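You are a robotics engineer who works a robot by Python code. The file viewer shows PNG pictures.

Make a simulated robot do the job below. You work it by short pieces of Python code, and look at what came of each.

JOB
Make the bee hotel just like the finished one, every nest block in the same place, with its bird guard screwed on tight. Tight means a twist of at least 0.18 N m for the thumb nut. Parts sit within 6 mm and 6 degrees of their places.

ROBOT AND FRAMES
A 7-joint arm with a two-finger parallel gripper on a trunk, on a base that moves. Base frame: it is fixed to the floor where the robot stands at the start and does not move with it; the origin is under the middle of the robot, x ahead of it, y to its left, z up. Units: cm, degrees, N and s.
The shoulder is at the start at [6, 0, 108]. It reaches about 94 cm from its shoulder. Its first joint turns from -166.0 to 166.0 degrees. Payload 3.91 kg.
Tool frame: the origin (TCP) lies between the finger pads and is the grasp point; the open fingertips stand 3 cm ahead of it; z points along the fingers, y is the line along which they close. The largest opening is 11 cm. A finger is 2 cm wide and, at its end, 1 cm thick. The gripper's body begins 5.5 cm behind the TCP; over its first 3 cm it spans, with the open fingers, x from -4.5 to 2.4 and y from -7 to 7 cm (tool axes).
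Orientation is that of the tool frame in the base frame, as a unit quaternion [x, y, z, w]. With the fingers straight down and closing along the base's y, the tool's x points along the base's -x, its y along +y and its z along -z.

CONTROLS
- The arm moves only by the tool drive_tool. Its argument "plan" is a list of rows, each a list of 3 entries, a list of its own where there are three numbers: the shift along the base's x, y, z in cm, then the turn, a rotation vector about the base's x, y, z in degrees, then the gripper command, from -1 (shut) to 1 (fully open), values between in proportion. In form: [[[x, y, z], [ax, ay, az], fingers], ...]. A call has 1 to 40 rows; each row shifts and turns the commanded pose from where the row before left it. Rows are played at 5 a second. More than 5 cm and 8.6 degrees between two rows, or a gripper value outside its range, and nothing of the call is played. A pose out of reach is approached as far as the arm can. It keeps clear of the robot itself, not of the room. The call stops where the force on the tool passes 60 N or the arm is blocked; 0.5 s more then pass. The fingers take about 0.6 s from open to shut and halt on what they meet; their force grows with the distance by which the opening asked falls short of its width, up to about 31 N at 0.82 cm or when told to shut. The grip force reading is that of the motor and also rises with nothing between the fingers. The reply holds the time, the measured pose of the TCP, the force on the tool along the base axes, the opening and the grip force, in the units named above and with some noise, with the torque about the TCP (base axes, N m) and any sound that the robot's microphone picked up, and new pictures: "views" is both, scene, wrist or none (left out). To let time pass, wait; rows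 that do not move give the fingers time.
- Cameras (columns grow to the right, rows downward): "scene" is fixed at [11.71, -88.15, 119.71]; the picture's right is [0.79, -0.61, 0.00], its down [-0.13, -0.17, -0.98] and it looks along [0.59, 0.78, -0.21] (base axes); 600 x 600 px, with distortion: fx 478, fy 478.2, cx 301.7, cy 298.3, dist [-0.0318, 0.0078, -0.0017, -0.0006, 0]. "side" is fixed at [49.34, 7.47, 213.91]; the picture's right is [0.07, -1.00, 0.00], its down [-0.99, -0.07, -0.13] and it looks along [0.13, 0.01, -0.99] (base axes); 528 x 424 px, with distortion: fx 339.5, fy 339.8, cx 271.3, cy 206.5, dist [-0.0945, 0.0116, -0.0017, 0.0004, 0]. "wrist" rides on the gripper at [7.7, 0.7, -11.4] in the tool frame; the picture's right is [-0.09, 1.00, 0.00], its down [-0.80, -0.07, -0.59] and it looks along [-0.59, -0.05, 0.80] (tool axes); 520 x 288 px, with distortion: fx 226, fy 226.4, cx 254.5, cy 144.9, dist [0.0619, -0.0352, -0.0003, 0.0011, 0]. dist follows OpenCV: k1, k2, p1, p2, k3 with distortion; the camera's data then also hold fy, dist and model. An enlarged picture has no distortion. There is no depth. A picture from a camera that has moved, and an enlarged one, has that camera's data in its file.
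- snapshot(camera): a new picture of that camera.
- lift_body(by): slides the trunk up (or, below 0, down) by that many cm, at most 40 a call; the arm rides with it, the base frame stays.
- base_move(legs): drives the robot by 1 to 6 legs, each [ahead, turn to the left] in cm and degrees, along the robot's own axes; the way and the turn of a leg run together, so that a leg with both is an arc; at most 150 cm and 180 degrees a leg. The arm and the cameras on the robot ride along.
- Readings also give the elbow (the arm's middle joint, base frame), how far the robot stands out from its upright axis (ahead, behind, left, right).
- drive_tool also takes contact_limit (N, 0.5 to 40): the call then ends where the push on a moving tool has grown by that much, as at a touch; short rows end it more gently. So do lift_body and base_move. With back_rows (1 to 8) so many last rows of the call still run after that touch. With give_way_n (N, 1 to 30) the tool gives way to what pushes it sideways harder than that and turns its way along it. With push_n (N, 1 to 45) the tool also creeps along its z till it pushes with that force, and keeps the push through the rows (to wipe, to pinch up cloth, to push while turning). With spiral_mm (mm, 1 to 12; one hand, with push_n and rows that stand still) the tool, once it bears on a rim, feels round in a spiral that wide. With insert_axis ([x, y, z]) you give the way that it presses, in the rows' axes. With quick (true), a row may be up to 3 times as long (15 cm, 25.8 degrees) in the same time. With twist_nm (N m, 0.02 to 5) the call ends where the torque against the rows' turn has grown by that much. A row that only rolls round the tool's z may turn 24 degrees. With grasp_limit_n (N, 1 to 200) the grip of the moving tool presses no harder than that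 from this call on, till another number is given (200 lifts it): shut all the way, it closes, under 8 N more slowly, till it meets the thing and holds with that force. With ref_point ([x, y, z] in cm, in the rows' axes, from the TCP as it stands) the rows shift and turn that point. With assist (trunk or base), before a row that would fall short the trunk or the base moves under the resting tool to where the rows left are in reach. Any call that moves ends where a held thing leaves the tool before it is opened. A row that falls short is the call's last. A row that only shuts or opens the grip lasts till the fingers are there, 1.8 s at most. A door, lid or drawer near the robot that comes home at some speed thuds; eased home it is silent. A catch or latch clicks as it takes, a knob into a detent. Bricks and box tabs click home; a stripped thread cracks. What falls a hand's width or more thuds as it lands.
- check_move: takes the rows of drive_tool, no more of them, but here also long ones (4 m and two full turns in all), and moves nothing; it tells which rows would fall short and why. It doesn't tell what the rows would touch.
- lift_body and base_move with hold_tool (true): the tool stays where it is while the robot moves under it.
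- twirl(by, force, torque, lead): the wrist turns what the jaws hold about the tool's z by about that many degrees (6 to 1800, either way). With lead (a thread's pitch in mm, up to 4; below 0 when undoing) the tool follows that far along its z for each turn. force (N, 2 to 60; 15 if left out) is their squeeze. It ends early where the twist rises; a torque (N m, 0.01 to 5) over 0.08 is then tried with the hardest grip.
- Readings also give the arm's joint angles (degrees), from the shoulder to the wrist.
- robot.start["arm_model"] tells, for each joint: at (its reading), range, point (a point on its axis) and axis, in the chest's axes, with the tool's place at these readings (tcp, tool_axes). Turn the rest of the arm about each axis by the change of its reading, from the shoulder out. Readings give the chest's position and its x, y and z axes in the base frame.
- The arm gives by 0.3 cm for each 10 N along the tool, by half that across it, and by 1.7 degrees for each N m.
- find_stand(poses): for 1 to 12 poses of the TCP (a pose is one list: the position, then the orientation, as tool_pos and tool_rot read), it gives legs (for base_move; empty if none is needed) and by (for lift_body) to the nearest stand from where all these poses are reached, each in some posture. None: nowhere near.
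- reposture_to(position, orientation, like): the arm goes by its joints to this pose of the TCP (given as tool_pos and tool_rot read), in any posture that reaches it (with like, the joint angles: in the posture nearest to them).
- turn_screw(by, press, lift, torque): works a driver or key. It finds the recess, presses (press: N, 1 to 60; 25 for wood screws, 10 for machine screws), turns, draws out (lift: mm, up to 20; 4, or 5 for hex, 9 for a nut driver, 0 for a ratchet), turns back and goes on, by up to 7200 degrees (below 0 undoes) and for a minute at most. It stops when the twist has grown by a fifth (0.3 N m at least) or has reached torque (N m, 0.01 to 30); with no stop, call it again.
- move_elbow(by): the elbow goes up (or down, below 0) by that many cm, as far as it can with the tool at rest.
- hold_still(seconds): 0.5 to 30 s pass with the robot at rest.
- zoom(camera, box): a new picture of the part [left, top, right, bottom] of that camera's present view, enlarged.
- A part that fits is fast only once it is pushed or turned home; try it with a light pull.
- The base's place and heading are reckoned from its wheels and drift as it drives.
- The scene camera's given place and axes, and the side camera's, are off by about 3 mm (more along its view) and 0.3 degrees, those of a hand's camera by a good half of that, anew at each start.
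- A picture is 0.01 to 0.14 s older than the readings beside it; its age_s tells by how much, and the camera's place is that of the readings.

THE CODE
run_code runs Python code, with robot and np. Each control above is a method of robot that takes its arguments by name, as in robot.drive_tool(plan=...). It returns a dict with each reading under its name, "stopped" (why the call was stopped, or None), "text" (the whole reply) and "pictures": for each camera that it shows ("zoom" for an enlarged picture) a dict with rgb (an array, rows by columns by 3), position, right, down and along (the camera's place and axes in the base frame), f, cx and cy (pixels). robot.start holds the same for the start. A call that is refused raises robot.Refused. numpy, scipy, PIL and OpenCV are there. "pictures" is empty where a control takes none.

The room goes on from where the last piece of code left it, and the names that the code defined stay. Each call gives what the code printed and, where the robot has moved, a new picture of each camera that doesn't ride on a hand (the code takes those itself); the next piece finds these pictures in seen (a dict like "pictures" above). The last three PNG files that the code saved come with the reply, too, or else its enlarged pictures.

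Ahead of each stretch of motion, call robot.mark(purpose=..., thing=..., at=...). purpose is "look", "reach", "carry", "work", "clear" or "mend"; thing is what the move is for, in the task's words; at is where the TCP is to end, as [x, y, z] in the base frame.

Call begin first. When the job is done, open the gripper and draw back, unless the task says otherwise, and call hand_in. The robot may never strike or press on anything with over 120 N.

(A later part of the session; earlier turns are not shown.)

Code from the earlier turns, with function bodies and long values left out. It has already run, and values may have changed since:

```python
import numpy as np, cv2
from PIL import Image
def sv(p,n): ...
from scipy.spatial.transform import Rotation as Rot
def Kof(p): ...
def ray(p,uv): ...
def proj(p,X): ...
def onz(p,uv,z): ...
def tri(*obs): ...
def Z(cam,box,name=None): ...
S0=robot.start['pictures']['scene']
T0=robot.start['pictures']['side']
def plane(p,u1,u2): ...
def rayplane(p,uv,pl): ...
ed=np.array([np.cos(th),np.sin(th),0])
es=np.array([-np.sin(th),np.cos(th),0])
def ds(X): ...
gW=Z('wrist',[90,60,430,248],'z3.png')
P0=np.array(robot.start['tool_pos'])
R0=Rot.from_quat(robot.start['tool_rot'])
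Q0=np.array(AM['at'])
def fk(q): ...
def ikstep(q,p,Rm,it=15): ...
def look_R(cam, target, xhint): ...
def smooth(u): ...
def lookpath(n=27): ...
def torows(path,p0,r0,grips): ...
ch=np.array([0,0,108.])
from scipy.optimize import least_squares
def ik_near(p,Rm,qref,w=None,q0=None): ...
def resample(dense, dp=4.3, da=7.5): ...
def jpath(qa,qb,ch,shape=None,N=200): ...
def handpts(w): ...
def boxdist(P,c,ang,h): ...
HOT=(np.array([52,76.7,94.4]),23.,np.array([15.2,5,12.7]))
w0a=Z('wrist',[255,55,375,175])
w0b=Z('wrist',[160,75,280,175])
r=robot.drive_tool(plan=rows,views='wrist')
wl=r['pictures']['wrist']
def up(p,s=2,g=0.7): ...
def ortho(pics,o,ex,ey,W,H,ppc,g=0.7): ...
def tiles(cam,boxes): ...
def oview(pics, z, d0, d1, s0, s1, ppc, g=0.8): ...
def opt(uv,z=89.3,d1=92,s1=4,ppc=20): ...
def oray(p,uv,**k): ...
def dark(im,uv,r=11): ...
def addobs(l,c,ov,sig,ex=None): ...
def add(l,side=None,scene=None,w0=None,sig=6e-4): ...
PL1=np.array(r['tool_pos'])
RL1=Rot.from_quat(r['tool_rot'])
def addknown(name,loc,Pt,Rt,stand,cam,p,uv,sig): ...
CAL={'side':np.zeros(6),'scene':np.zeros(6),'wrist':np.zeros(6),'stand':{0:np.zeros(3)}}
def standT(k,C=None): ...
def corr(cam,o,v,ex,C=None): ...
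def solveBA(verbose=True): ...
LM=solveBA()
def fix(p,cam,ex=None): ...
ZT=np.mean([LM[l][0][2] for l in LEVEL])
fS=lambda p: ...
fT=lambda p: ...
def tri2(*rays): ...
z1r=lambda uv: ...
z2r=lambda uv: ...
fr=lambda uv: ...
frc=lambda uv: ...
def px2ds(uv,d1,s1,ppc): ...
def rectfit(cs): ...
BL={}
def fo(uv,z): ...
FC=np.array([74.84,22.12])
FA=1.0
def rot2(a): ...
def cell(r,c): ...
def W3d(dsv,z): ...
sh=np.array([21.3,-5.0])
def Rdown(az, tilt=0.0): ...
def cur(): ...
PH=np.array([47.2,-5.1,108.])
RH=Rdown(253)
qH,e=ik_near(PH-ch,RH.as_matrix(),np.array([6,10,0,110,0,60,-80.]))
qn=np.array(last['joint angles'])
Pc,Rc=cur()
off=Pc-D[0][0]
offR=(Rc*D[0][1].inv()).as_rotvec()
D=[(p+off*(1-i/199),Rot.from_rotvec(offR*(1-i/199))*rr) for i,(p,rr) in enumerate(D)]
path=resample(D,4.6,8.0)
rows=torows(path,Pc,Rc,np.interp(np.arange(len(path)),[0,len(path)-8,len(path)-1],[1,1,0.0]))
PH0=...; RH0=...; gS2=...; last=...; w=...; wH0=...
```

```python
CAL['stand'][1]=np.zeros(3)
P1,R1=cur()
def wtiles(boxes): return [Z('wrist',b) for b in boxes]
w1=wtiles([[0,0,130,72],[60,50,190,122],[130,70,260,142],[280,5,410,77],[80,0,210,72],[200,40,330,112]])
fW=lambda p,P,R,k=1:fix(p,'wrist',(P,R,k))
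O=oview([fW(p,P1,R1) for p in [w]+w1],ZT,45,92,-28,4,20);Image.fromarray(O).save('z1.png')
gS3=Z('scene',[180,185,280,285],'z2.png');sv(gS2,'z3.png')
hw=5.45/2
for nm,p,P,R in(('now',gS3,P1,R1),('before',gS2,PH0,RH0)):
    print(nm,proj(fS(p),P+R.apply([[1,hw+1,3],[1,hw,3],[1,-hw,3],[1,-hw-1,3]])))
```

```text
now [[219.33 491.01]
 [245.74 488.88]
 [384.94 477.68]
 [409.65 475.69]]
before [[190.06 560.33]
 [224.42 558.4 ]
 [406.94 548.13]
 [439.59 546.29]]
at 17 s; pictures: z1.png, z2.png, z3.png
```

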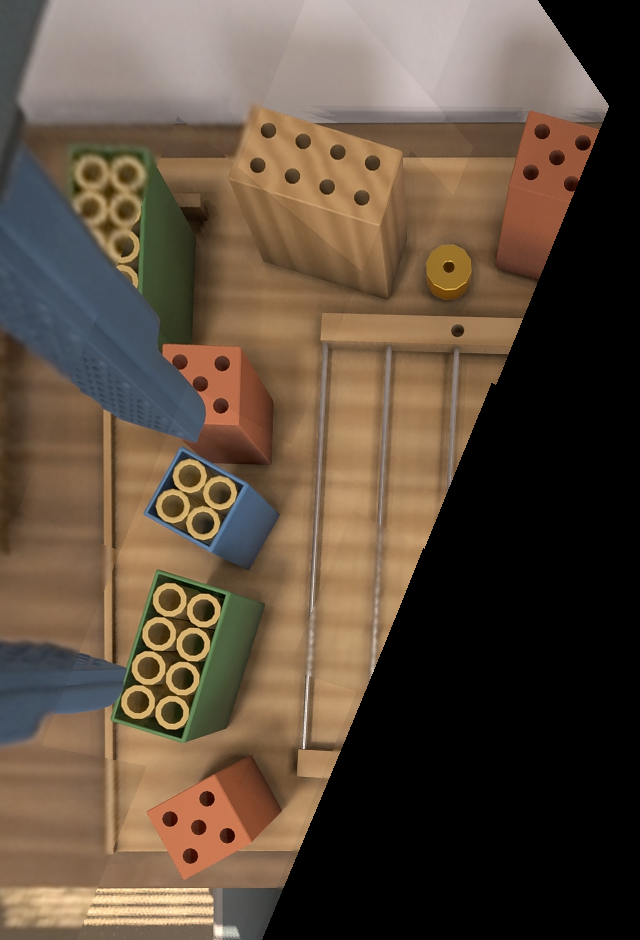

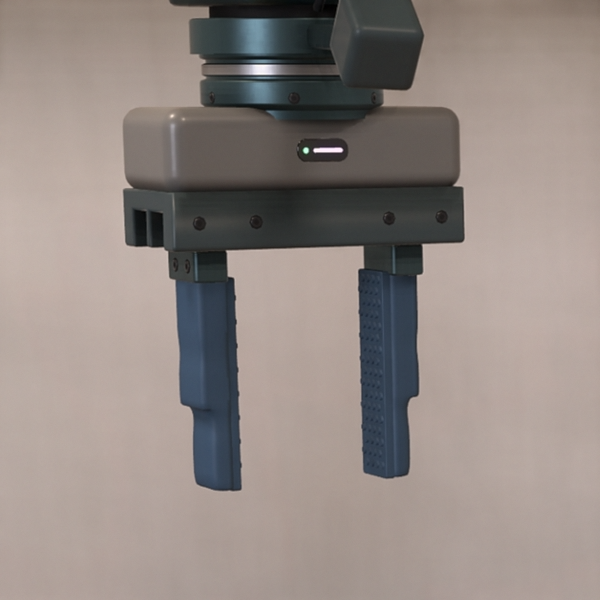

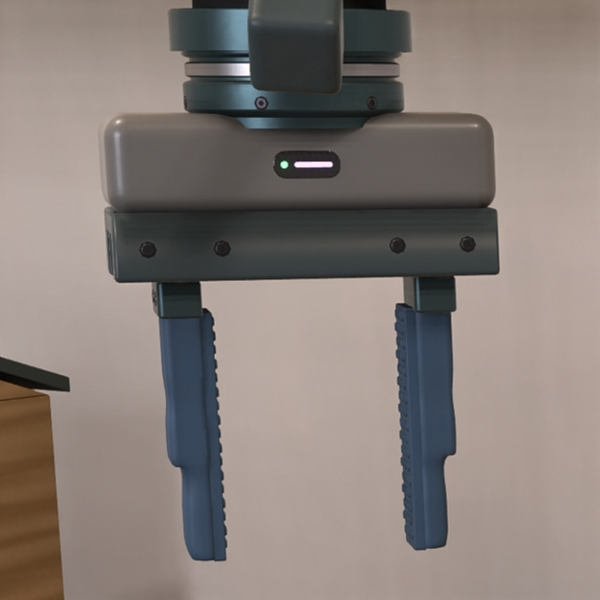

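```python
def addwrist_ortho(pics,P,R,names,k=1,off=(0,0),sig=1.2e-3,rad=0.5):
    fp=[fW(p,P,R,k) for p in pics];raw=pics[0]
    for l in names:
        X=LM[l][0];c=ds(X);ppc=30
        im=oview(fp,c[2],c[0]-2,c[0]+2,c[1]-2,c[1]+2,ppc)
        uv=dark(im,(60-off[1]*ppc,60-off[0]*ppc),int(rad*ppc))
        Y=opt(uv,c[2],c[0]+2,c[1]+2,ppc);pix=proj(fp[0],Y)[0]
        addobs(l,'wrist',ray(raw,pix),sig,(P,R,k));print(l,(ds(Y)-c)[:2],end='; ')
addwrist_ortho([w]+w1,P1,R1,[f'O1_{i}' for i in range(5)]+[f'W1_{i}' for i in range(6)]+['O2_0','O2_2','O2_4','O3_0','O3_1'],off=(0.1,0.25),rad=0.55)
addwrist_ortho([w]+w1,P1,R1,['GholeF'],off=(0.1,0.25),rad=0.55);addwrist_ortho([w]+w1,P1,R1,['N1'],off=(0.1,0.25),rad=0.5,sig=2.5e-3)
addknown('k2a',[1,2.84,3],PH0,RH0,0,'scene',gS2,(225,560.5),1.2e-3);addknown('k2b',[1,-2.84,3],PH0,RH0,0,'scene',gS2,(415,549.5),1.2e-3)
addknown('k3a',[1,2.84,3],P1,R1,1,'scene',gS3,(241.5,490),1e-3);addknown('k3b',[1,-2.84,3],P1,R1,1,'scene',gS3,(387,478),1e-3)
LM0=dict(LM);LM=solveBA()
for l,(X,e) in LM.items():
    if '_' not in l or l.endswith('_0'): print(l,ds(X),e, ds(X-LM0[l][0]) if l in LM0 else '')
```

```text
O1_0 [0.02 0.28]; O1_1 [0.03 0.28]; O1_2 [0.03 0.29]; O1_3 [0.03 0.27]; O1_4 [0.02 0.27]; W1_0 [0.2 0.3]; W1_1 [0.19 0.27]; W1_2 [0.18 0.27]; W1_3 [0.17 0.25]; W1_4 [0.2  0.27]; W1_5 [0.19 0.26]; O2_0 [0.09 0.34]; O2_2 [0.11 0.29]; O2_4 [0.11 0.3 ]; O3_0 [0.16 0.2 ]; O3_1 [0.15 0.2 ]; GholeF [0.12 0.24]; N1 [0.11 0.25]; {'side': array([-0.01,  0.01,  0.26,  0.07,  0.21, -0.07]), 'scene': array([ 0.14,  0.07, -0.21,  0.03, -0.15, -0.24]), 'wrist': array([ 0.07, -0.18, -0.04,  0.09, -0.13, -0.09]), 'stand': {0: array([0., 0., 0.]), 1: array([-0.13, -0.28, -0.04])}}
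O1_0 [50.56 -6.24 89.31] [0.01, 0.0, 0.01, 0.0] [-0.07 -0.04  0.03]
O2_0 [72.62 -6.33 89.31] [0.03, 0.01, 0.03] [-0.09 -0.03  0.03]
O3_0 [ 83.85 -24.08  89.3 ] [0.01, 0.01, 0.01] [-0.1  -0.06  0.03]
W1_0 [83.48 -9.21 89.3 ] [0.01, 0.02, 0.02] [-0.07 -0.05  0.03]
W2_0 [ 70.88 -34.14  89.3 ] [0.0, 0.0] [-0.09 -0.04  0.03]
W3_0 [ 54.95 -37.76  89.3 ] [0.0, 0.0] [-0.09 -0.03  0.03]
B2a [ 60.73 -30.06  89.24] [0.02, 0.04, 0.11] [-0.09 -0.03  0.02]
B2b [ 60.82 -33.97  89.27] [0.03, 0.02, 0.11] [-0.09 -0.03  0.02]
B2c [ 56.95 -34.1   89.27] [0.05, 0.03, 0.09] [-0.08 -0.02  0.02]
B1a [69.44 -5.44 89.28] [0.02, 0.01, 0.05] [-0.08 -0.05  0.02]
B1b [66.09 -3.57 89.28] [0.07, 0.04, 0.06] [-0.08 -0.05  0.02]
GholeN [ 52.41 -17.97  84.08] [0.02, 0.02, 0.01] [-0.08 -0.03  0.03]
GholeF [ 78.11 -19.38  84.07] [0.0, 0.01, 0.01] [-0.09 -0.05  0.02]
N1 [ 81.82 -18.87  84.11] [0.02, 0.02, 0.03] [-0.1  -0.05  0.02]
N2 [ 74.19 -46.84  84.13] [0.05, 0.01] [-0.11 -0.04  0.03]
studL [74.42 34.74 91.87] [0.08, 0.16] [-0.04 -0.05  0.02]
studR [74.82  9.   91.81] [0.04, 0.1] [-0.06 -0.05  0.02]
FL [65.02 35.55 89.63] [0.03, 0.07] [-0.04 -0.04  0.02]
FR [65.29  8.14 89.5 ] [0.04, 0.11] [-0.06 -0.05  0.03]
k0s0 [ 39.49  -6.82 115.71] [0.07] [0. 0. 0.]
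k0s1 [ 41.45  -7.24 115.71] [0.07] [0. 0. 0.]
k0s2 [ 37.   -18.56 115.71] [0.06] [0. 0. 0.]
k0s3 [ 38.96 -18.97 115.71] [0.06] [0. 0. 0.]
k1t0 [ 42.93  71.03 104.12] [0.08] [0. 0. 0.]
k1t1 [ 43.02  69.08 103.7 ] [0.1] [0. 0. 0.]
k1t2 [40.19 73.38 92.68] [0.13] [0. 0. 0.]
k1t3 [40.29 71.43 92.25] [0.16] [0. 0. 0.]
FInBL [82.89 34.43 82.92] [0.04, 0.07, 0.06] [-0.05 -0.06  0.02]
studLb [74.61 34.93 89.7 ] [0.08, 0.03, 0.04] [-0.04 -0.05  0.01]
ridgeF [ 66.23  68.75 107.04] [0.05, 0.05, 0.03] [ 0.02  0.04 -0.05]
eaveF [ 51.44  65.74 102.01] [0.06, 0.09, 0.05] [ 0.01  0.06 -0.06]
k2a [ 41.91 -14.26 105.1 ] [0.1] 
k2b [ 46.87 -17.02 105.11] [0.1] 
k3a [ 58.74 -10.65 105.02] [0.09] 
k3b [ 64.17 -12.32 105.02] [0.09]
at 17 s; pictures: none, as the robot has not moved
```

```python
for b in BL.values(): b['c']=b['c']+np.array([-0.085,-0.04])
FC=FC+np.array([-0.05,-0.05]);ZT=89.30;ZF=82.88;BH=6.6;ZTF=ZF+BH
def toRob(X,R):
    S,t=standT(1);return S.inv().apply(np.array(X)-t),S.inv()*R
def toMap(X,R):
    S,t=standT(1);return S.apply(X)+t,S*R
def curM(): return toMap(*cur())
def Rds(az,tilt=0.): return Rdown(az+12.0,tilt)
def azof(R): x=R.apply([1,0,0]);return (np.degrees(np.arctan2(x[1],x[0]))-12)%360
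G=lambda w:float(np.clip(w/5.5-1,-1,1))
def slerp(Ra,Rb,u,rv=None):
    rv=(Rb*Ra.inv()).as_rotvec() if rv is None else rv
    return Rot.from_rotvec(rv*u)*Ra
def arch(pa,Ra,pb,Rb,up,down,ha,hb,N=120):
    # straight up by 'up', a Bezier with vertical ends, straight down by 'down'
    Zv=np.array([0,0,1.]);D=[]
    a=pa+Zv*up;b=pb+Zv*down
    for u in np.linspace(0,1,15)[:-1]:
        if up>0: D.append((pa+(a-pa)*u,Ra))
    for u in np.linspace(0,1,N):
        p=(1-u)**3*a+3*u*(1-u)**2*(a+Zv*ha)+3*u*u*(1-u)*(b+Zv*hb)+u**3*b
        D.append((p,slerp(Ra,Rb,smooth(u))))
    for u in np.linspace(0,1,15)[1:]:
        if down>0: D.append((b+(pb-b)*u,Rb))
    return D
def timed(D,dp=4.5,da=7.8,v0=0.3,v1=0.14,acc=0.22,dec=0.1):
    s=[0]
    for (p,r_),(p2,r2) in zip(D[:-1],D[1:]):
        s.append(s[-1]+max(np.linalg.norm(p2-p)/dp,np.degrees((r2*r_.inv()).magnitude())/da,1e-9))
    s=np.array(s);L=s[-1];g=np.linspace(0,L,400)
    v=np.minimum(1,np.minimum(np.sqrt(v0**2+2*acc*g),np.sqrt(v1**2+2*dec*(L-g))))
    T=np.r_[0,np.cumsum(np.diff(g)/(0.5*(v[1:]+v[:-1])))];n=max(1,int(np.ceil(T[-1])))
    out=[]
    for x in np.interp(np.arange(1,n+1)/n*T[-1],T,g):
        i=max(1,min(np.searchsorted(s,x-1e-9),len(s)-1));f=(x-s[i-1])/(s[i]-s[i-1]);(p,r_),(p2,r2)=D[i-1],D[i]
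        out.append((p+(p2-p)*f,slerp(r_,r2,f)))
    return out
def mkrows(pathM,grips,start=None):
    P,R=cur() if start is None else toRob(*start)
    return torows([toRob(p,r_) for p,r_ in pathM],P,R,grips)
def drive(rows,**k):
    global last
    last=robot.drive_tool(plan=rows,**k);P,R=curM()
    zz=R.apply([0,0,1])
    print(f"t={last['time_s']} stop={last['stopped']} ds={ds(P)} az={azof(R):.2f} lean={np.degrees(ds(zz)[:2])} w={last['grip_width']} gf={last['gripper_force']} F={last['wrist_force']} q={last['joint angles']}")
    for l in last['text'].split('\n'):
        if any(x in l.lower() for x in('sound','heard','short','stop','left the')): print('   >>',l)
    return last
def mark(purpose,thing,X): robot.mark(purpose=purpose,thing=thing,at=[round(float(a),1) for a in toRob(X,Rot.identity())[0]])
def corners(c,a,L,W=3.85): return np.array([c+rot2(a)@np.array([x*L/2,y*W/2]) for x,y in((1,1),(1,-1),(-1,-1),(-1,1))])
def polydist(A,B):
    def pd(P,Q):
        m=1e9
        for i in range(4):
            a,b=Q[i],Q[(i+1)%4]
            for p in P:
                t=np.clip((p-a)@(b-a)/((b-a)@(b-a)),0,1);m=min(m,np.linalg.norm(p-a-t*(b-a)))
        return m
    ret,_=cv2.intersectConvexConvex(A.astype(np.float32),B.astype(np.float32))
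    return -1 if ret>1e-4 else min(pd(A,B),pd(B,A))
def fingers(c,az,w,xo=0):
    return [corners(c+rot2(az)@np.array([xo,sy*(w/2+0.5)]),az,2.0,1.0) for sy in(-1,1)]
# name, block, pick azimuth (approx), (row,col), place azimuth, grip width, depth, tilt, x offset
PLAN=[('A','W1',253,(1,1.5),270,3.85,1.5,0,0),('B','Y2',186,(1,3),270,3.85,1.6,15,0),('C','O3',165,(1,4),270,3.85,1.5,0,0),
('D','R2',139,(1.5,5),180,3.85,1.5,0,1.3),('E','B3',185,(1,6),270,3.85,1.5,0,0),
('J','R1',289,(3.5,1),270,7.8,1.5,0,0),('N','Wh2',188,(4,2),270,3.85,1.6,19,0),('O','O2',178,(4,3),270,3.85,1.5,0,0),('P','B1',150,(4,4),270,3.85,1.5,0,0),('Q','W3',245,(4,5.5),270,3.85,1.5,0,0),
('L','G1',73,(3,4.5),180,7.8,1.5,0,0),('G','W2',164,(2.5,3),180,3.85,1.5,0,-1.3),('F','G2',178,(2,1.5),270,3.85,0.95,0,0),('K','B2',183,(3,2),270,3.85,0.95,0,0),
('H','Wh1',226,(2,4),270,3.85,0.95,0,0),('I','O1',209,(2,6),270,3.85,0.95,0,0),('M','Y1',209,(3,6),270,3.85,0.95,0,0)]
left=set(BL)
for nm,k,az,rc,paz,gw,dep,tl,xo in PLAN:
    b=BL[k];az=az+((b['a']-az+45)%90-45);left.discard(k)
    dd=sorted([(round(float(min(polydist(f,corners(BL[o]['c'],BL[o]['a'],BL[o]['L'])) for f in fingers(b['c'],az,gw+1.4,xo))),2),o) for o in left])[:2]
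    print(nm,k,round(az,1),dd)
```

```text
A W1 252.9 [(6.05, 'O2'), (6.52, 'G2')]
B Y2 185.6 [(0.8, 'B3'), (1.11, 'Wh2')]
C O3 164.7 [(3.17, 'B3'), (5.49, 'Wh1')]
D R2 139.3 [(1.79, 'B3'), (2.25, 'Wh1')]
E B3 184.5 [(2.65, 'Wh1'), (6.56, 'Wh2')]
J R1 289.3 [(3.5, 'W2'), (6.77, 'W3')]
N Wh2 188.0 [(9.96, 'Wh1'), (13.31, 'W2')]
O O2 178.0 [(2.78, 'G2'), (2.79, 'B1')]
P B1 150.5 [(2.16, 'G1'), (6.98, 'G2')]
Q W3 245.1 [(3.07, 'Y1'), (6.04, 'B2')]
L G1 72.9 [(1.64, 'O1'), (11.95, 'G2')]
G W2 164.2 [(2.47, 'Wh1'), (7.4, 'B2')]
F G2 178.0 [(24.49, 'Wh1'), (26.26, 'O1')]
K B2 182.9 [(4.11, 'Y1'), (13.79, 'Wh1')]
H Wh1 226.5 [(18.63, 'Y1'), (30.53, 'O1')]
I O1 208.8 [(19.35, 'Y1')]
M Y1 208.6 []
at 17 s; pictures: none, as the robot has not moved
```

```python
def pickpose(i):
    nm,k,az,rc,paz,gw,dep,tl,xo=PLAN[i];b=BL[k];az=az+((b['a']-az+45)%90-45)
    R=Rds(az,tl);tip=W3d(b['c']+rot2(az)@np.array([xo,0]),ZT-dep+np.sin(np.radians(tl)))
    if tl: tip=tip-W3d(rot2(az)@np.array([0.15,0]),0)
    return tip-R.apply([0,0,3]),R
def wristF(boxes=([170,0,340,94],[170,60,340,154])):
    P,R=cur();ps=[robot.snapshot(camera='wrist')['pictures']['wrist']]+[Z('wrist',list(b)) for b in boxes]
    return [fW(p,P,R) for p in ps],ps
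def edgefit(pics,z,c,a,L,W=3.85,rng=0.5,arng=3,ppc=50,sides=(1,1,1,1),name=None,show=True):
    h=L/2+1.6;im=oview(pics,z,c[0]-h,c[0]+h,c[1]-h,c[1]+h,ppc)
    f=cv2.GaussianBlur(im.astype(np.float32),(0,0),1.3);gx=cv2.Sobel(f,cv2.CV_32F,1,0)/8;gy=cv2.Sobel(f,cv2.CV_32F,0,1)/8
    topx=lambda P:np.stack([(c[1]+h-P[...,1])*ppc,(c[0]+h-P[...,0])*ppc],-1)
    t=np.linspace(-0.85,0.85,30)
    segs=[(np.c_[np.full(30,L/2),t*W/2],(1,0)),(np.c_[t*L/2,np.full(30,W/2)],(0,1)),(np.c_[np.full(30,-L/2),t*W/2],(-1,0)),(np.c_[t*L/2,np.full(30,-W/2)],(0,-1))]
    def score(x):
        Rm=rot2(a+x[2]);s=0
        for w_,(p,n_) in zip(sides,segs):
            if not w_: continue
            uv=topx(c+x[:2]+p@Rm.T).astype(np.float32);nn=Rm@np.array(n_)
            g=-nn[1]*cv2.remap(gx,uv[None,:,0],uv[None,:,1],cv2.INTER_LINEAR)[0]-nn[0]*cv2.remap(gy,uv[None,:,0],uv[None,:,1],cv2.INTER_LINEAR)[0]
            s+=w_*np.sqrt(np.linalg.norm(g,axis=1)+0.3).mean()
        return s
    best=max(((score(np.array([x,y,aa])),x,y,aa) for x in np.arange(-rng,rng+.01,0.05) for y in np.arange(-rng,rng+.01,0.05) for aa in np.arange(-arng,arng+.01,1.0)))
    x=np.array(best[1:])
    for st in (0.025,0.012,0.006):
        for it in range(3):
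            x=max([x+np.array([i*st,j*st,k*st*12]) for i in(-1,0,1) for j in(-1,0,1) for k in(-1,0,1)],key=score)
    out=im.copy()
    for p in topx(corners(c+x[:2],a+x[2],L,W)): cv2.drawMarker(out,tuple(int(round(v)) for v in p),(0,255,255),cv2.MARKER_CROSS,12,1)
    if name: Image.fromarray(out).save(name)
    return c+x[:2],a+x[2],out
Pg,Rg=pickpose(0);Pc,Rc=curM()
path=timed(arch(Pc,Rc,Pg+[0,0,3.5],Rg,0,1,0,7));rows=mkrows(path,G(5.4))
print([ds(p).round(1) for p,_ in path])
mark('reach','wooden nest block',Pg)
drive(rows)
ps,raw=wristF();b=BL['W1']
c,a,_=edgefit(ps,ZT,b['c'],b['a'],7.8,name='z1.png');print(c-b['c'],a-b['a'],'target',ds(Pg),azof(Rg))
sv(raw[0],'z2.png')
```

```text
[array([ 63.5, -10.7, 107.5]), array([ 66.1, -10.8, 106.7]), array([ 69.6, -11.1, 105.5]), array([ 73.2, -11.4, 104. ]), array([ 76.4, -11.6, 102.5]), array([ 79. , -11.8, 101. ]), array([ 81. , -11.9,  99.5]), array([ 82.5, -12. ,  97.9]), array([ 83.3, -12.1,  96.4]), array([ 83.5, -12.1,  95.1]), array([ 83.5, -12.1,  94.3])]
t=20.1 stop=None ds=[ 83.39 -12.23  94.35] az=252.86 lean=[0. 0.] w=5.45 gf=0.0 F=[-0.3, -1.2, -0.4] q=[5.4, 49.4, -1.0, 72.1, 0.9, 58.5, -79.5]
[-0.12  0.01] 0.07200000000000273 target [ 83.46 -12.12  90.8 ] 252.94721018551422
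at 20 s; pictures: scene, side, z1.png, z2.png
```

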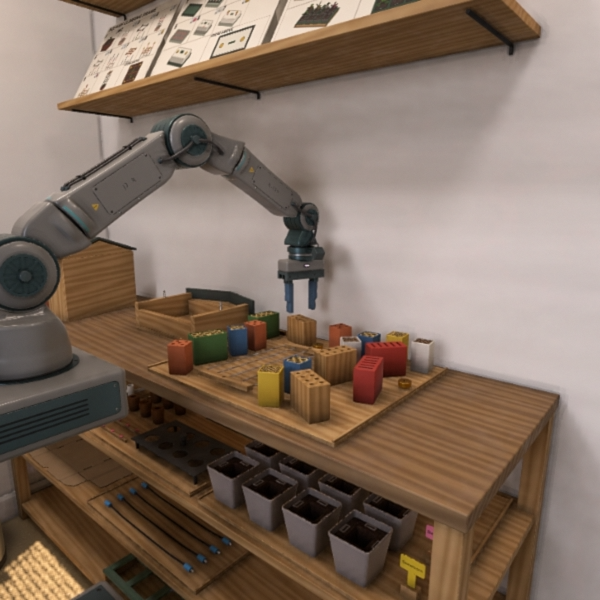

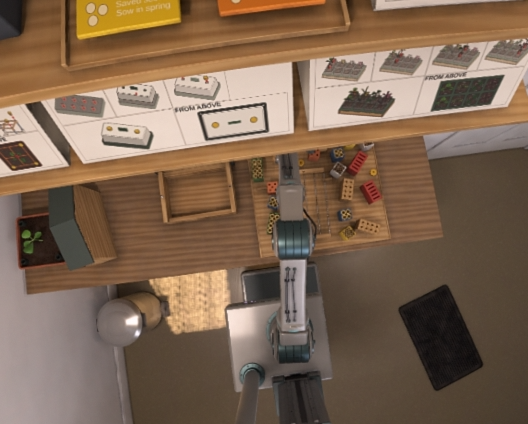

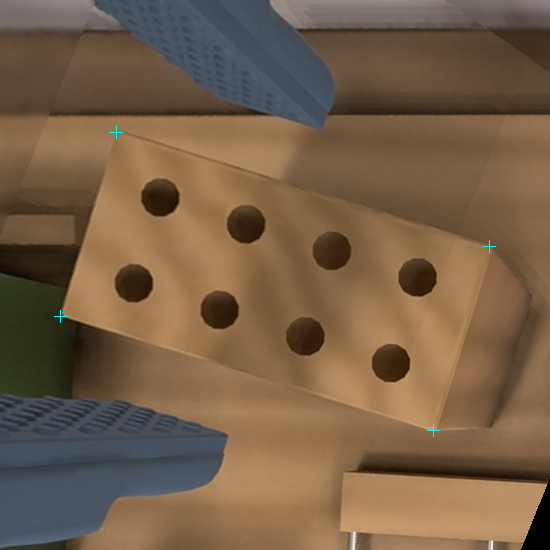

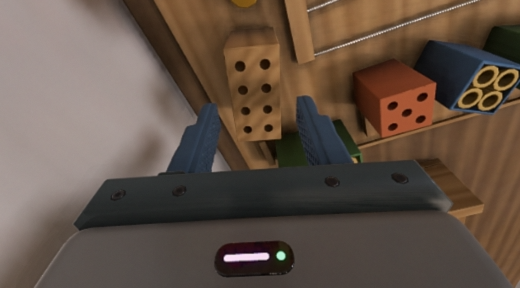

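```python
WOBS=[]  # (P,R,stand,[(X,o,v)])
def wsee(raw,P,R,pts,k=1,rad=0.52,off=(0,0)):
    fp=[fW(p,P,R,k) for p in raw];L=[]
    for X in pts:
        c=ds(X);ppc=30;im=oview(fp,c[2],c[0]-2,c[0]+2,c[1]-2,c[1]+2,ppc)
        uv=dark(im,(60-off[1]*ppc,60-off[0]*ppc),int(rad*ppc));Y=opt(uv,c[2],c[0]+2,c[1]+2,ppc)
        L.append((X,)+ray(raw[0],proj(fp[0],Y)[0]));print((ds(Y)-c)[:2],end=' ')
    print();WOBS.append((P,R,k,L))
raw2=raw+[Z('wrist',[340,50,470,122])]
wsee(raw2,*cur(),[LM[l][0] for l in [f'W1_{i}' for i in range(6)]+[f'O2_{i}' for i in range(5)]],off=(-0.1,0))
wsee([w]+w1,P1,R1,[LM[l][0] for l in [f'O1_{i}' for i in range(5)]+[f'W1_{i}' for i in range(6)]+['O2_0','O2_2','O2_4','O3_0','O3_1','GholeF']])
wsee([gW,w0a,w0b],P0,R0,[LM[l][0] for l in [f'O1_{i}' for i in range(5)]+['GholeN']],k=0)
Pc,Rc=curM();tgt=Pg+W3d([-0.1,0],0)
path=[(Pc+(tgt-Pc)*u,slerp(Rc,Rg,u)) for u in(0.35,0.7,0.92,1.0)]
rows=mkrows(path,G(5.4))+[[[0,0,0],[0,0,0],G(3.15)]]*2
drive(rows)
ps,raw=wristF();c,a,_=edgefit(ps,ZT,b['c'],b['a'],7.8,name='z1.png');P,R=curM()
print(c-b['c'],a-b['a'],'in hand',R.inv().apply(W3d(c,ZT)-P),(a-azof(R)+45)%90-45)
Image.fromarray(up(Z('wrist',[180,50,340,170]))).save('z2.png');Z('scene',[255,265,355,365],'z3.png')
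```

```text
[-0.18 -0.08] [-0.18 -0.08] [-0.18 -0.07] [-0.17 -0.05] [-0.2  -0.06] [-0.18 -0.04] [-0.09 -0.12] [-0.1  -0.16] [-0.12 -0.1 ] [-0.11 -0.13] [-0.09 -0.1 ] 
[-0.01  0.  ] [-0.01  0.  ] [-0.  0.] [-0.  0.] [-0.  0.] [0.02 0.01] [ 0.02 -0.  ] [0.01 0.  ] [ 0.01 -0.  ] [0.02 0.  ] [0.01 0.  ] [-0.01  0.01] [-0.  0.] [0.   0.01] [-0.01 -0.01] [-0.01 -0.01] [-0.01  0.  ] 
[-0.01 -0.01] [-0.01 -0.01] [-0.01 -0.02] [-0.01 -0.  ] [-0.01 -0.01] [-0.01  0.02] 
t=21.8 stop=None ds=[ 83.42 -12.01  90.79] az=252.86 lean=[0. 0.] w=3.86 gf=28.0 F=[0.5, -0.4, 0.1] q=[5.4, 52.0, -0.8, 73.1, 0.7, 54.9, -79.4]
[-0.19  0.04] -0.14400000000000546 in hand [0.11 0.12 1.49] -0.05358991218528786
at 22 s; pictures: scene, side, z1.png, z2.png, z3.png
```

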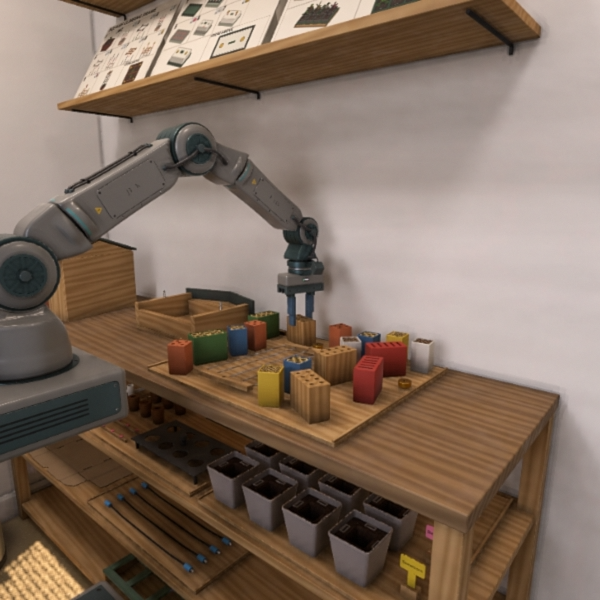

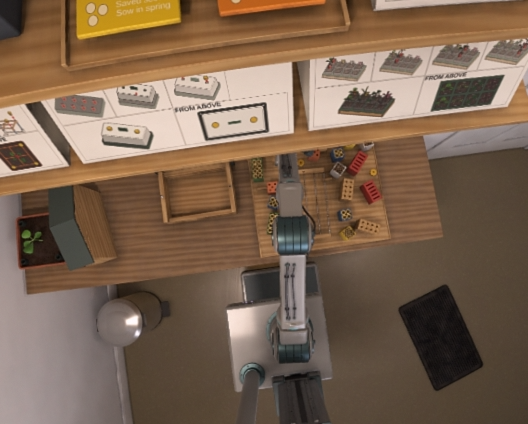

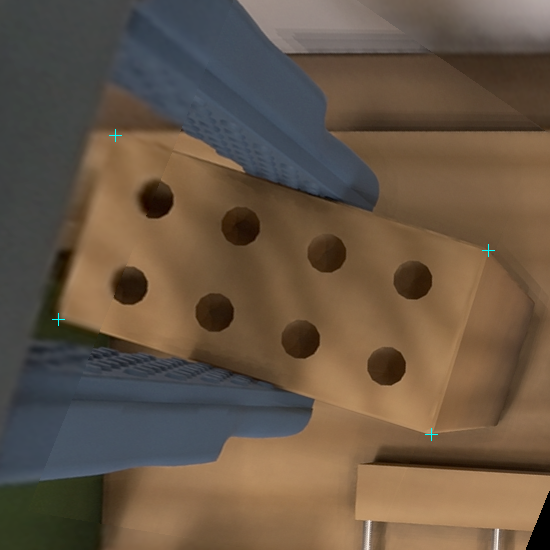

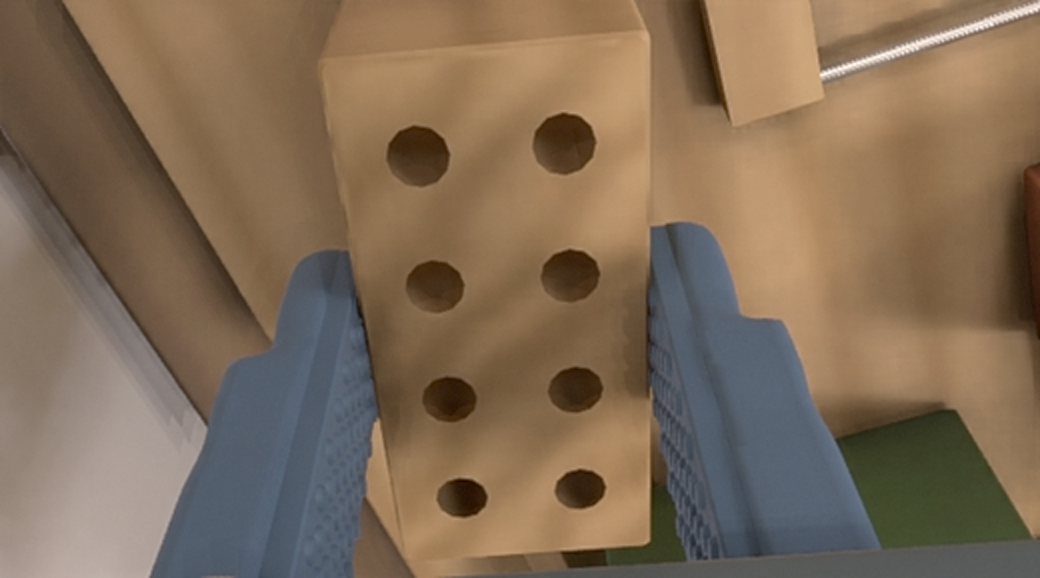

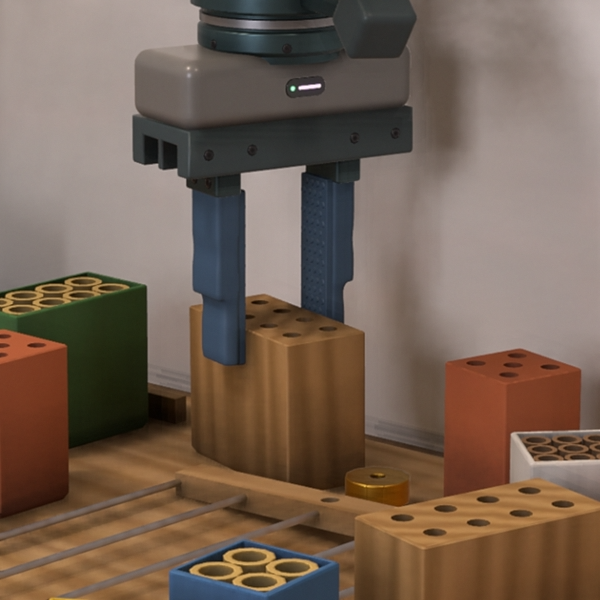

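```python
rawA=raw;PA,RA=cur()
Image.fromarray(up(raw2[2])).save('z1.png');Image.fromarray(up(gW)).save('z2.png')
pp=fW(raw2[2],*WOBS[0][:2]);Pm,Rm=toMap(*WOBS[0][:2])
print(2*proj(pp,Pm+Rm.apply([[1,-2.82,3],[-1,-2.82,3],[1,2.82,3],[-1,2.82,3]])))
print(2*proj(fW(gW,P0,R0,0),P0+R0.apply([[1,-5.6,3],[-1,-5.6,3],[1,5.6,3],[-1,5.6,3]])))
print(np.linalg.norm(LM['W1_0'][0]-LM['W1_3'][0])/3,np.linalg.norm(LM['W1_2'][0]-LM['W1_4'][0]),np.linalg.norm(LM['W2_0'][0]-LM['W2_1'][0]),np.linalg.norm(LM['W2_0'][0]-LM['W2_6'][0])/3)
```

```text
[[261.94 254.  ]
 [293.97 404.22]
 [763.26 214.2 ]
 [760.16 369.91]]
[[267.78 144.07]
 [291.2  217.22]
 [765.13 104.24]
 [753.96 182.84]]
1.8037425046253313 1.813998315521832 1.8006530591944467 1.8035994801016964
at 22 s; pictures: z1.png, z2.png
```

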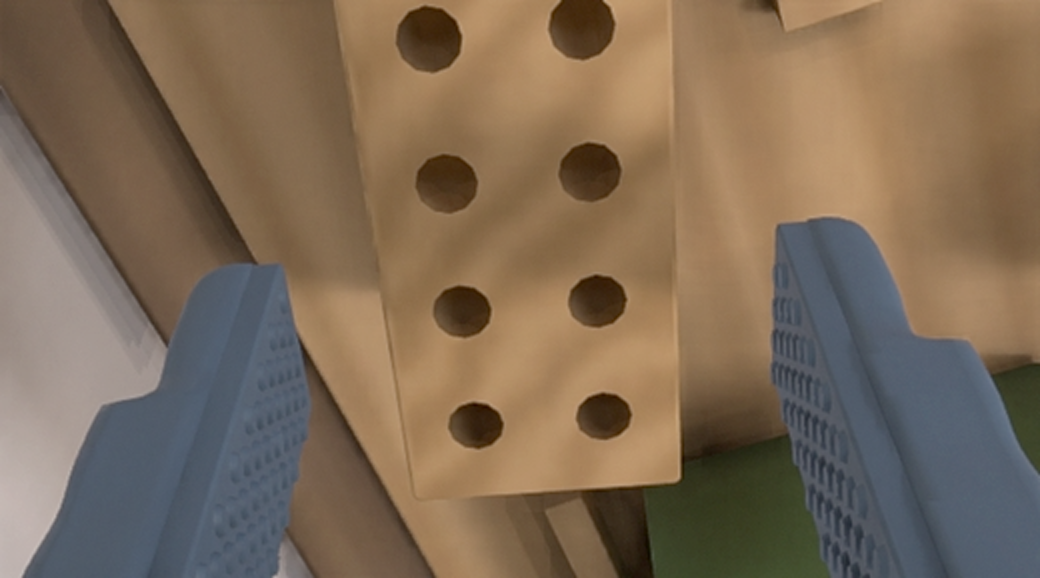

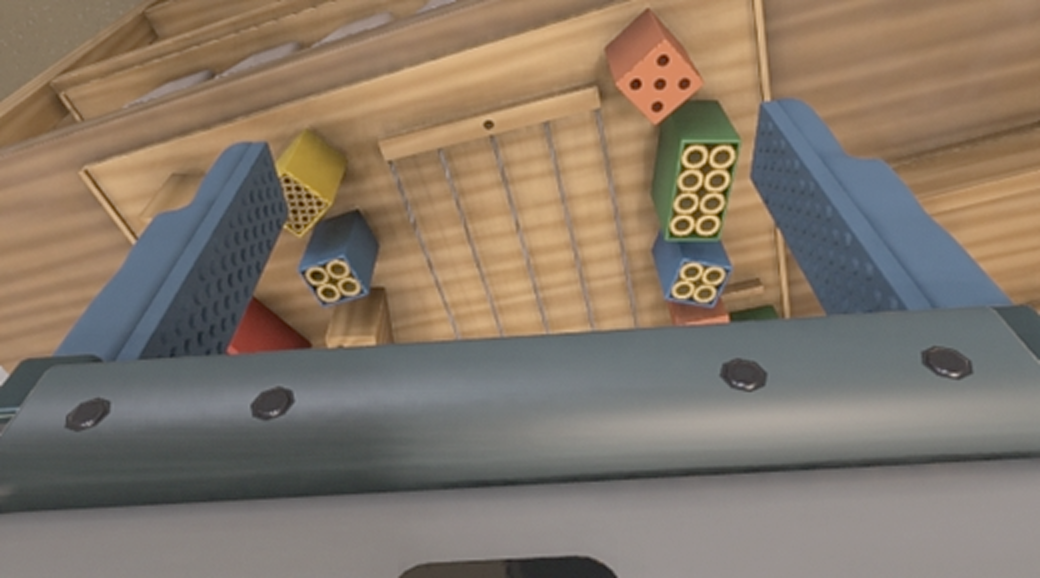

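```python
def camR(p): return np.array([p['right'],p['down'],p['along']]).T
for nm,p,P,R in(('start',gW,P0,R0),('look',wl,PL1,RL1),('H0',wH0[0],PH0,RH0),('1',w,P1,R1),('pre',raw2[0],*WOBS[0][:2]),('grip',rawA[0],PA,RA)):
    M=R.as_matrix().T@camR(p)
    if nm=='start':M0=M
    print(nm,R.inv().apply(p['position']-P),np.degrees(Rot.from_matrix(M@M0.T).as_rotvec()),p['position'])
print(M0.round(4).tolist())
```

```text
start [  7.86   0.65 -11.46] [ 0.  0. -0.] [ 33.19  -3.31 130.17]
look [  7.74   0.69 -11.53] [ 0.09 -0.05 -0.04] [ 10.47  81.37 103.11]
H0 [  7.7    0.6  -11.43] [-0.12 -0.15 -0.22] [ 44.11 -12.28 119.54]
1 [  7.79   0.84 -11.61] [ 0.03 -0.05 -0.03] [ 61.19  -4.86 119.63]
pre [  7.63   0.86 -11.42] [ 0.01  0.04 -0.08] [ 82.7   -1.85 105.77]
grip [  7.7    0.8  -11.55] [ 0.06 -0.09 -0.07] [ 82.74  -1.71 102.34]
[[-0.0889, -0.801, -0.5919], [0.9961, -0.0717, -0.0526], [-0.0004, -0.5943, 0.8043]]
at 22 s; pictures: none, as the robot has not moved
```

```python
POSES=[(gW,P0,R0),(wl,PL1,RL1),(wH0[0],PH0,RH0),(w,P1,R1),(raw2[0],*WOBS[0][:2]),(rawA[0],PA,RA)]
mG=np.mean([R.inv().apply(p['position']-P) for p,P,R in POSES],0)
RG=Rot.from_matrix([R.as_matrix().T@camR(p) for p,P,R in POSES]).mean();print(mG)
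def fused(p,P,R):
    R2=Rot.from_matrix(camR(p))*RG.inv();Rf=slerp(R,R2,0.5)
    return 0.5*(P+np.array(p['position'])-Rf.apply(mG)),Rf
def vcam(p,uv): return camR(p).T@ray(p,uv)[1]
TOBS=[]
for loc,uv in(([1,-1],(278,264)),([1,1],(777,224))): TOBS.append((loc,5.45,vcam(raw2[2],np.array(uv)/2-0.25),1.0))
for loc,uv in(([-1,-1],(310,409)),([-1,1],(772,372))): TOBS.append((loc,5.45,vcam(raw2[2],np.array(uv)/2-0.25),3.0))
for loc,uv in(([1,-1],(266,142)),([-1,-1],(287,216)),([1,1],(762,102)),([-1,1],(751,176))): TOBS.append((loc,11.0,vcam(gW,np.array(uv)/2-0.25),2.0))
hz=Z('wrist',[180,50,340,170])
HOBS=[]
for (i,j),uv in zip([(i,j) for i in(1.5,.5,-.5,-1.5) for j in(-.5,.5)],[(418,156),(564,143),(435,286),(570,275),(449,399),(575,389),(461,497),(580,489)]):
    HOBS.append((np.array([i,j])*1.8,vcam(hz,dark(hz['rgb'],np.array(uv)/2,21))))
WC=[]
for (P,R,k,L),p in zip(WOBS,(raw2[0],w,gW)):
    WC.append((*fused(p,P,R),k,[(X,camR(p).T@v) for X,o,v in L]))
MNT={'m':mG.copy(),'R':RG}
def solveMount():
    n=len(WC)
    def res(x):
        m=mG+x[0:3];Rm=RG*Rot.from_rotvec(np.radians(x[3:6]));rr=[x[0:3]/0.17,x[3:6]/0.17]
        def e(X,v): d_=Rm.inv().apply(X-m);return (d_/d_[2]-v/v[2])[:2]
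        dl,ex,ez=x[6:9];rr.append(np.array([(dl-0.1)/0.1,ex/0.1,ez/0.03]))
        for (sx,sy),wd,v,sg in TOBS: rr.append(e(np.array([sx*(1-ex),sy*(wd/2+dl),3-ez]),v)/(1e-3*sg))
        x0,z0,a0,y0=x[9:13];rr.append(np.array([(z0-1.5)/0.1,a0/0.1,y0/0.02]))
        for xy,v in HOBS: rr.append(e(np.r_[rot2(a0)@xy+[x0,y0],z0],v)/7e-4)
        st=x[13:17];rr.append(np.array([st[3]/0.1]))
        for i,(P,R,k,L) in enumerate(WC):
            nz=x[17+6*i:23+6*i];rr+=[nz[:3]/0.05,nz[3:]/0.05]
            P=P+nz[:3];R=Rot.from_rotvec(np.radians(nz[3:]))*R
            if k:
                S,t=standT(1,{'stand':{1:st[:3]}});P=S.apply(P)+t+[0,0,st[3]];R=S*R
            for X,v in L: rr.append(e(R.inv().apply(X-P),v)/1e-3)
        return np.concatenate(rr)
    x0=np.zeros(17+6*n);x0[6]=.1;x0[10]=1.5;x0[13:16]=CAL['stand'][1]
    s=least_squares(res,x0,loss='soft_l1',f_scale=2);x=s.x
    print('mount',x[:6],'finger',x[6:9],'held',x[9:13],'stand',x[13:17],'noise',x[17:].reshape(-1,6),'rms',np.sqrt(np.mean(s.fun**2)),s.fun[9:25])
    MNT['m']=mG+x[:3];MNT['R']=RG*Rot.from_rotvec(np.radians(x[3:6]));return x
xM=solveMount()
```

```text
[  7.74   0.74 -11.5 ]
mount [ 0.11 -0.22 -0.08 -0.    0.01 -0.02] finger [0.11 0.03 0.  ] held [0.16 1.52 0.15 0.02] stand [-0.09 -0.17  0.04  0.04] noise [[ 0.05  0.03  0.    0.01 -0.01 -0.01]
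 [-0.05 -0.03  0.01 -0.01  0.01  0.  ]
 [ 0.02 -0.03  0.01 -0.02 -0.01 -0.01]] rms 0.458886977753453 [ 0.46  0.06  0.03 -0.12 -0.36 -0.35  0.33  0.14 -0.61  0.03  0.72 -2.03  0.14 -0.1   0.46  1.57]
at 22 s; pictures: 101_zoom.png
```

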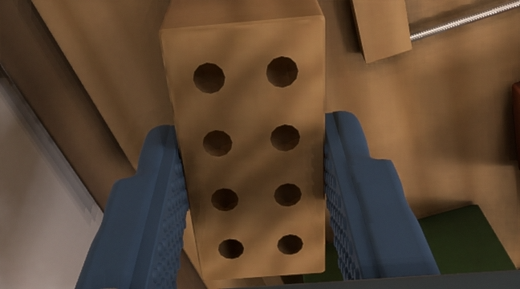

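```python
CAL['stand'][1]=xM[13:16].copy();DZ=xM[16]
def toRob(X,R):
    S,t=standT(1);return S.inv().apply(np.array(X)-t-[0,0,DZ]),S.inv()*R
def toMap(X,R):
    S,t=standT(1);return S.apply(X)+t+[0,0,DZ],S*R
def reading():
    p=robot.snapshot(camera='wrist')['pictures']['wrist'];return toMap(*fused(p,*cur()))
EST={};EST['P'],EST['R']=reading();EST['v']=0.045**2;LOG=[]
def curM(): return EST['P'].copy(),EST['R']
def mkrows(pathM,grips,start=None):
    P,R=toRob(*(curM() if start is None else start))
    return torows([toRob(p,r_) for p,r_ in pathM],P,R,grips)
def report():
    P,R=curM();zz=R.apply([0,0,1])
    print(f"t={last['time_s']} stop={last['stopped']} ds={ds(P)} az={azof(R):.2f} lean={np.degrees(ds(zz)[:2])} w={last['grip_width']} gf={last['gripper_force']} F={last['wrist_force']} q={last['joint angles']}")
    keys=set(last.keys())-BASEKEYS
    for k in keys: print('   >>',k,last[k])
BASEKEYS=set(last.keys())
def drive(rows,**k):
    global last
    P,R=toRob(*curM())
    for a,b_,g in rows: P=P+a;R=Rot.from_rotvec(np.radians(b_))*R
    Pp,Rp=toMap(P,R);dist=np.linalg.norm(Pp-EST['P'])
    last=robot.drive_tool(plan=rows,**k);Pm,Rm=reading()
    inn=Pm-Pp;ang=np.degrees((Rm*Rp.inv()).as_rotvec())
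    if last['stopped'] is None and np.linalg.norm(inn)<0.3 and np.linalg.norm(ang)<0.5:
        v=EST['v']+(0.012+0.0006*dist)**2;K=v/(v+0.05**2);EST['P']=Pp+K*inn;EST['v']=v*(1-K);EST['R']=slerp(Rp,Rm,0.4)
    else: EST['P'],EST['R'],EST['v']=Pm,Rm,0.05**2
    report();print('   reading-predicted',ds(inn),ds(ang));return last
def wpic(p,P,R):
    q=dict(p);M=(R*MNT['R']).as_matrix();q['position']=P+R.apply(MNT['m']);q['right'],q['down'],q['along']=M.T;return q
WB=([0,0,260,144],[260,0,520,144],[130,60,390,204],[170,0,340,94],[170,60,340,154])
def wristF(boxes=WB):
    ps=[robot.snapshot(camera='wrist')['pictures']['wrist']]+[Z('wrist',list(b)) for b in boxes]
    return [wpic(p,*curM()) for p in ps],ps
def cell(r,c): return FC+rot2(FA)@np.array([np.interp(r,[1,2,3,4],[6.06,2.01,-2.01,-6.06]),(3.5-c)*4.0])
HELD={}
def placepose(i,zb,c=None):
    nm,k,az,rc,paz,gw,dep,tl,xo=PLAN[i];R=Rds(paz+FA-HELD.get('a',0),tl);c=cell(*rc) if c is None else c
    return W3d(c,zb+BH)-R.apply(HELD['top']),R
HELD={'top':np.array([0.16,0,1.52]),'a':0.}
def frameover(ps,name,ppc=36):
    ims=[]
    for z,segs in((89.62,[((-9.6,12.09),(9.6,12.09)),((-9.6,13.66),(9.6,13.66)),((-9.6,-12.09),(9.6,-12.09)),((-9.6,-13.66),(9.6,-13.66))]),(87.57,[((8.135,-12),(8.135,12)),((-8.135,-12),(-8.135,12)),((-9.65,-12),(-9.65,12))])):
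        im=oview(ps,z,63,87,6,38,ppc).copy()
        for a,b_ in segs:
            for u in np.linspace(0,1,25):
                p=FC+rot2(FA)@(np.array(a)*(1-u)+np.array(b_)*u);cv2.circle(im,(int(round((38-p[1])*ppc)),int(round((87-p[0])*ppc))),1,(0,255,255),-1)
        ims.append(im)
    Image.fromarray(ims[0]).save(name[0]);Image.fromarray(ims[1]).save(name[1])
Pc,Rc=curM();Pp,Rp=placepose(0,90.2)
path=timed(arch(Pc,Rc,Pp,Rp,6.5,0,6,5));rows=mkrows(path,G(3.15));print(len(rows),[ds(p).round(1) for p,_ in path])
ck=robot.check_move(plan=rows)['text'];print(ck)
if ck.startswith('every'):
    mark('carry','wooden nest block',placepose(0,ZF)[0]);drive(rows)
    ps,raw=wristF();frameover(ps,('z1.png','z2.png'));Z('scene',[140,240,240,340],'z3.png')
```

```text
17 [array([ 83.5, -11.9,  92.6]), array([ 83.5, -11.9,  95.2]), array([ 83.4, -11.3,  98.5]), array([ 83.2,  -7.4, 100.2]), array([ 82.9,  -3.3, 101.1]), array([ 82.6,   1. , 101.6]), array([ 82.3,   5.2, 101.8]), array([ 82.1,   9.5, 102. ]), array([ 81.8,  13.5, 101.9]), array([ 81.6,  17.2, 101.8]), array([ 81.4,  20.4, 101.5]), array([ 81.2,  23.2, 101.2]), array([ 81. ,  25.6, 100.8]), array([ 80.9,  27.5, 100.3]), array([80.8, 29. , 99.7]), array([80.7, 30. , 99. ]), array([80.7, 30.3, 98.3])]
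every row is in reach
t=25.8 stop=None ds=[80.69 30.35 98.26] az=270.95 lean=[ 0.03 -0.03] w=3.86 gf=27.5 F=[-0.4, -0.7, -0.9] q=[-29.2, 60.4, 4.5, 43.9, -4.1, 75.8, -58.5]
   reading-predicted [-0.03  0.03 -0.11] [-0.07 -0.08 -0.12]
at 26 s; pictures: scene, side, z1.png, z2.png, z3.png
```

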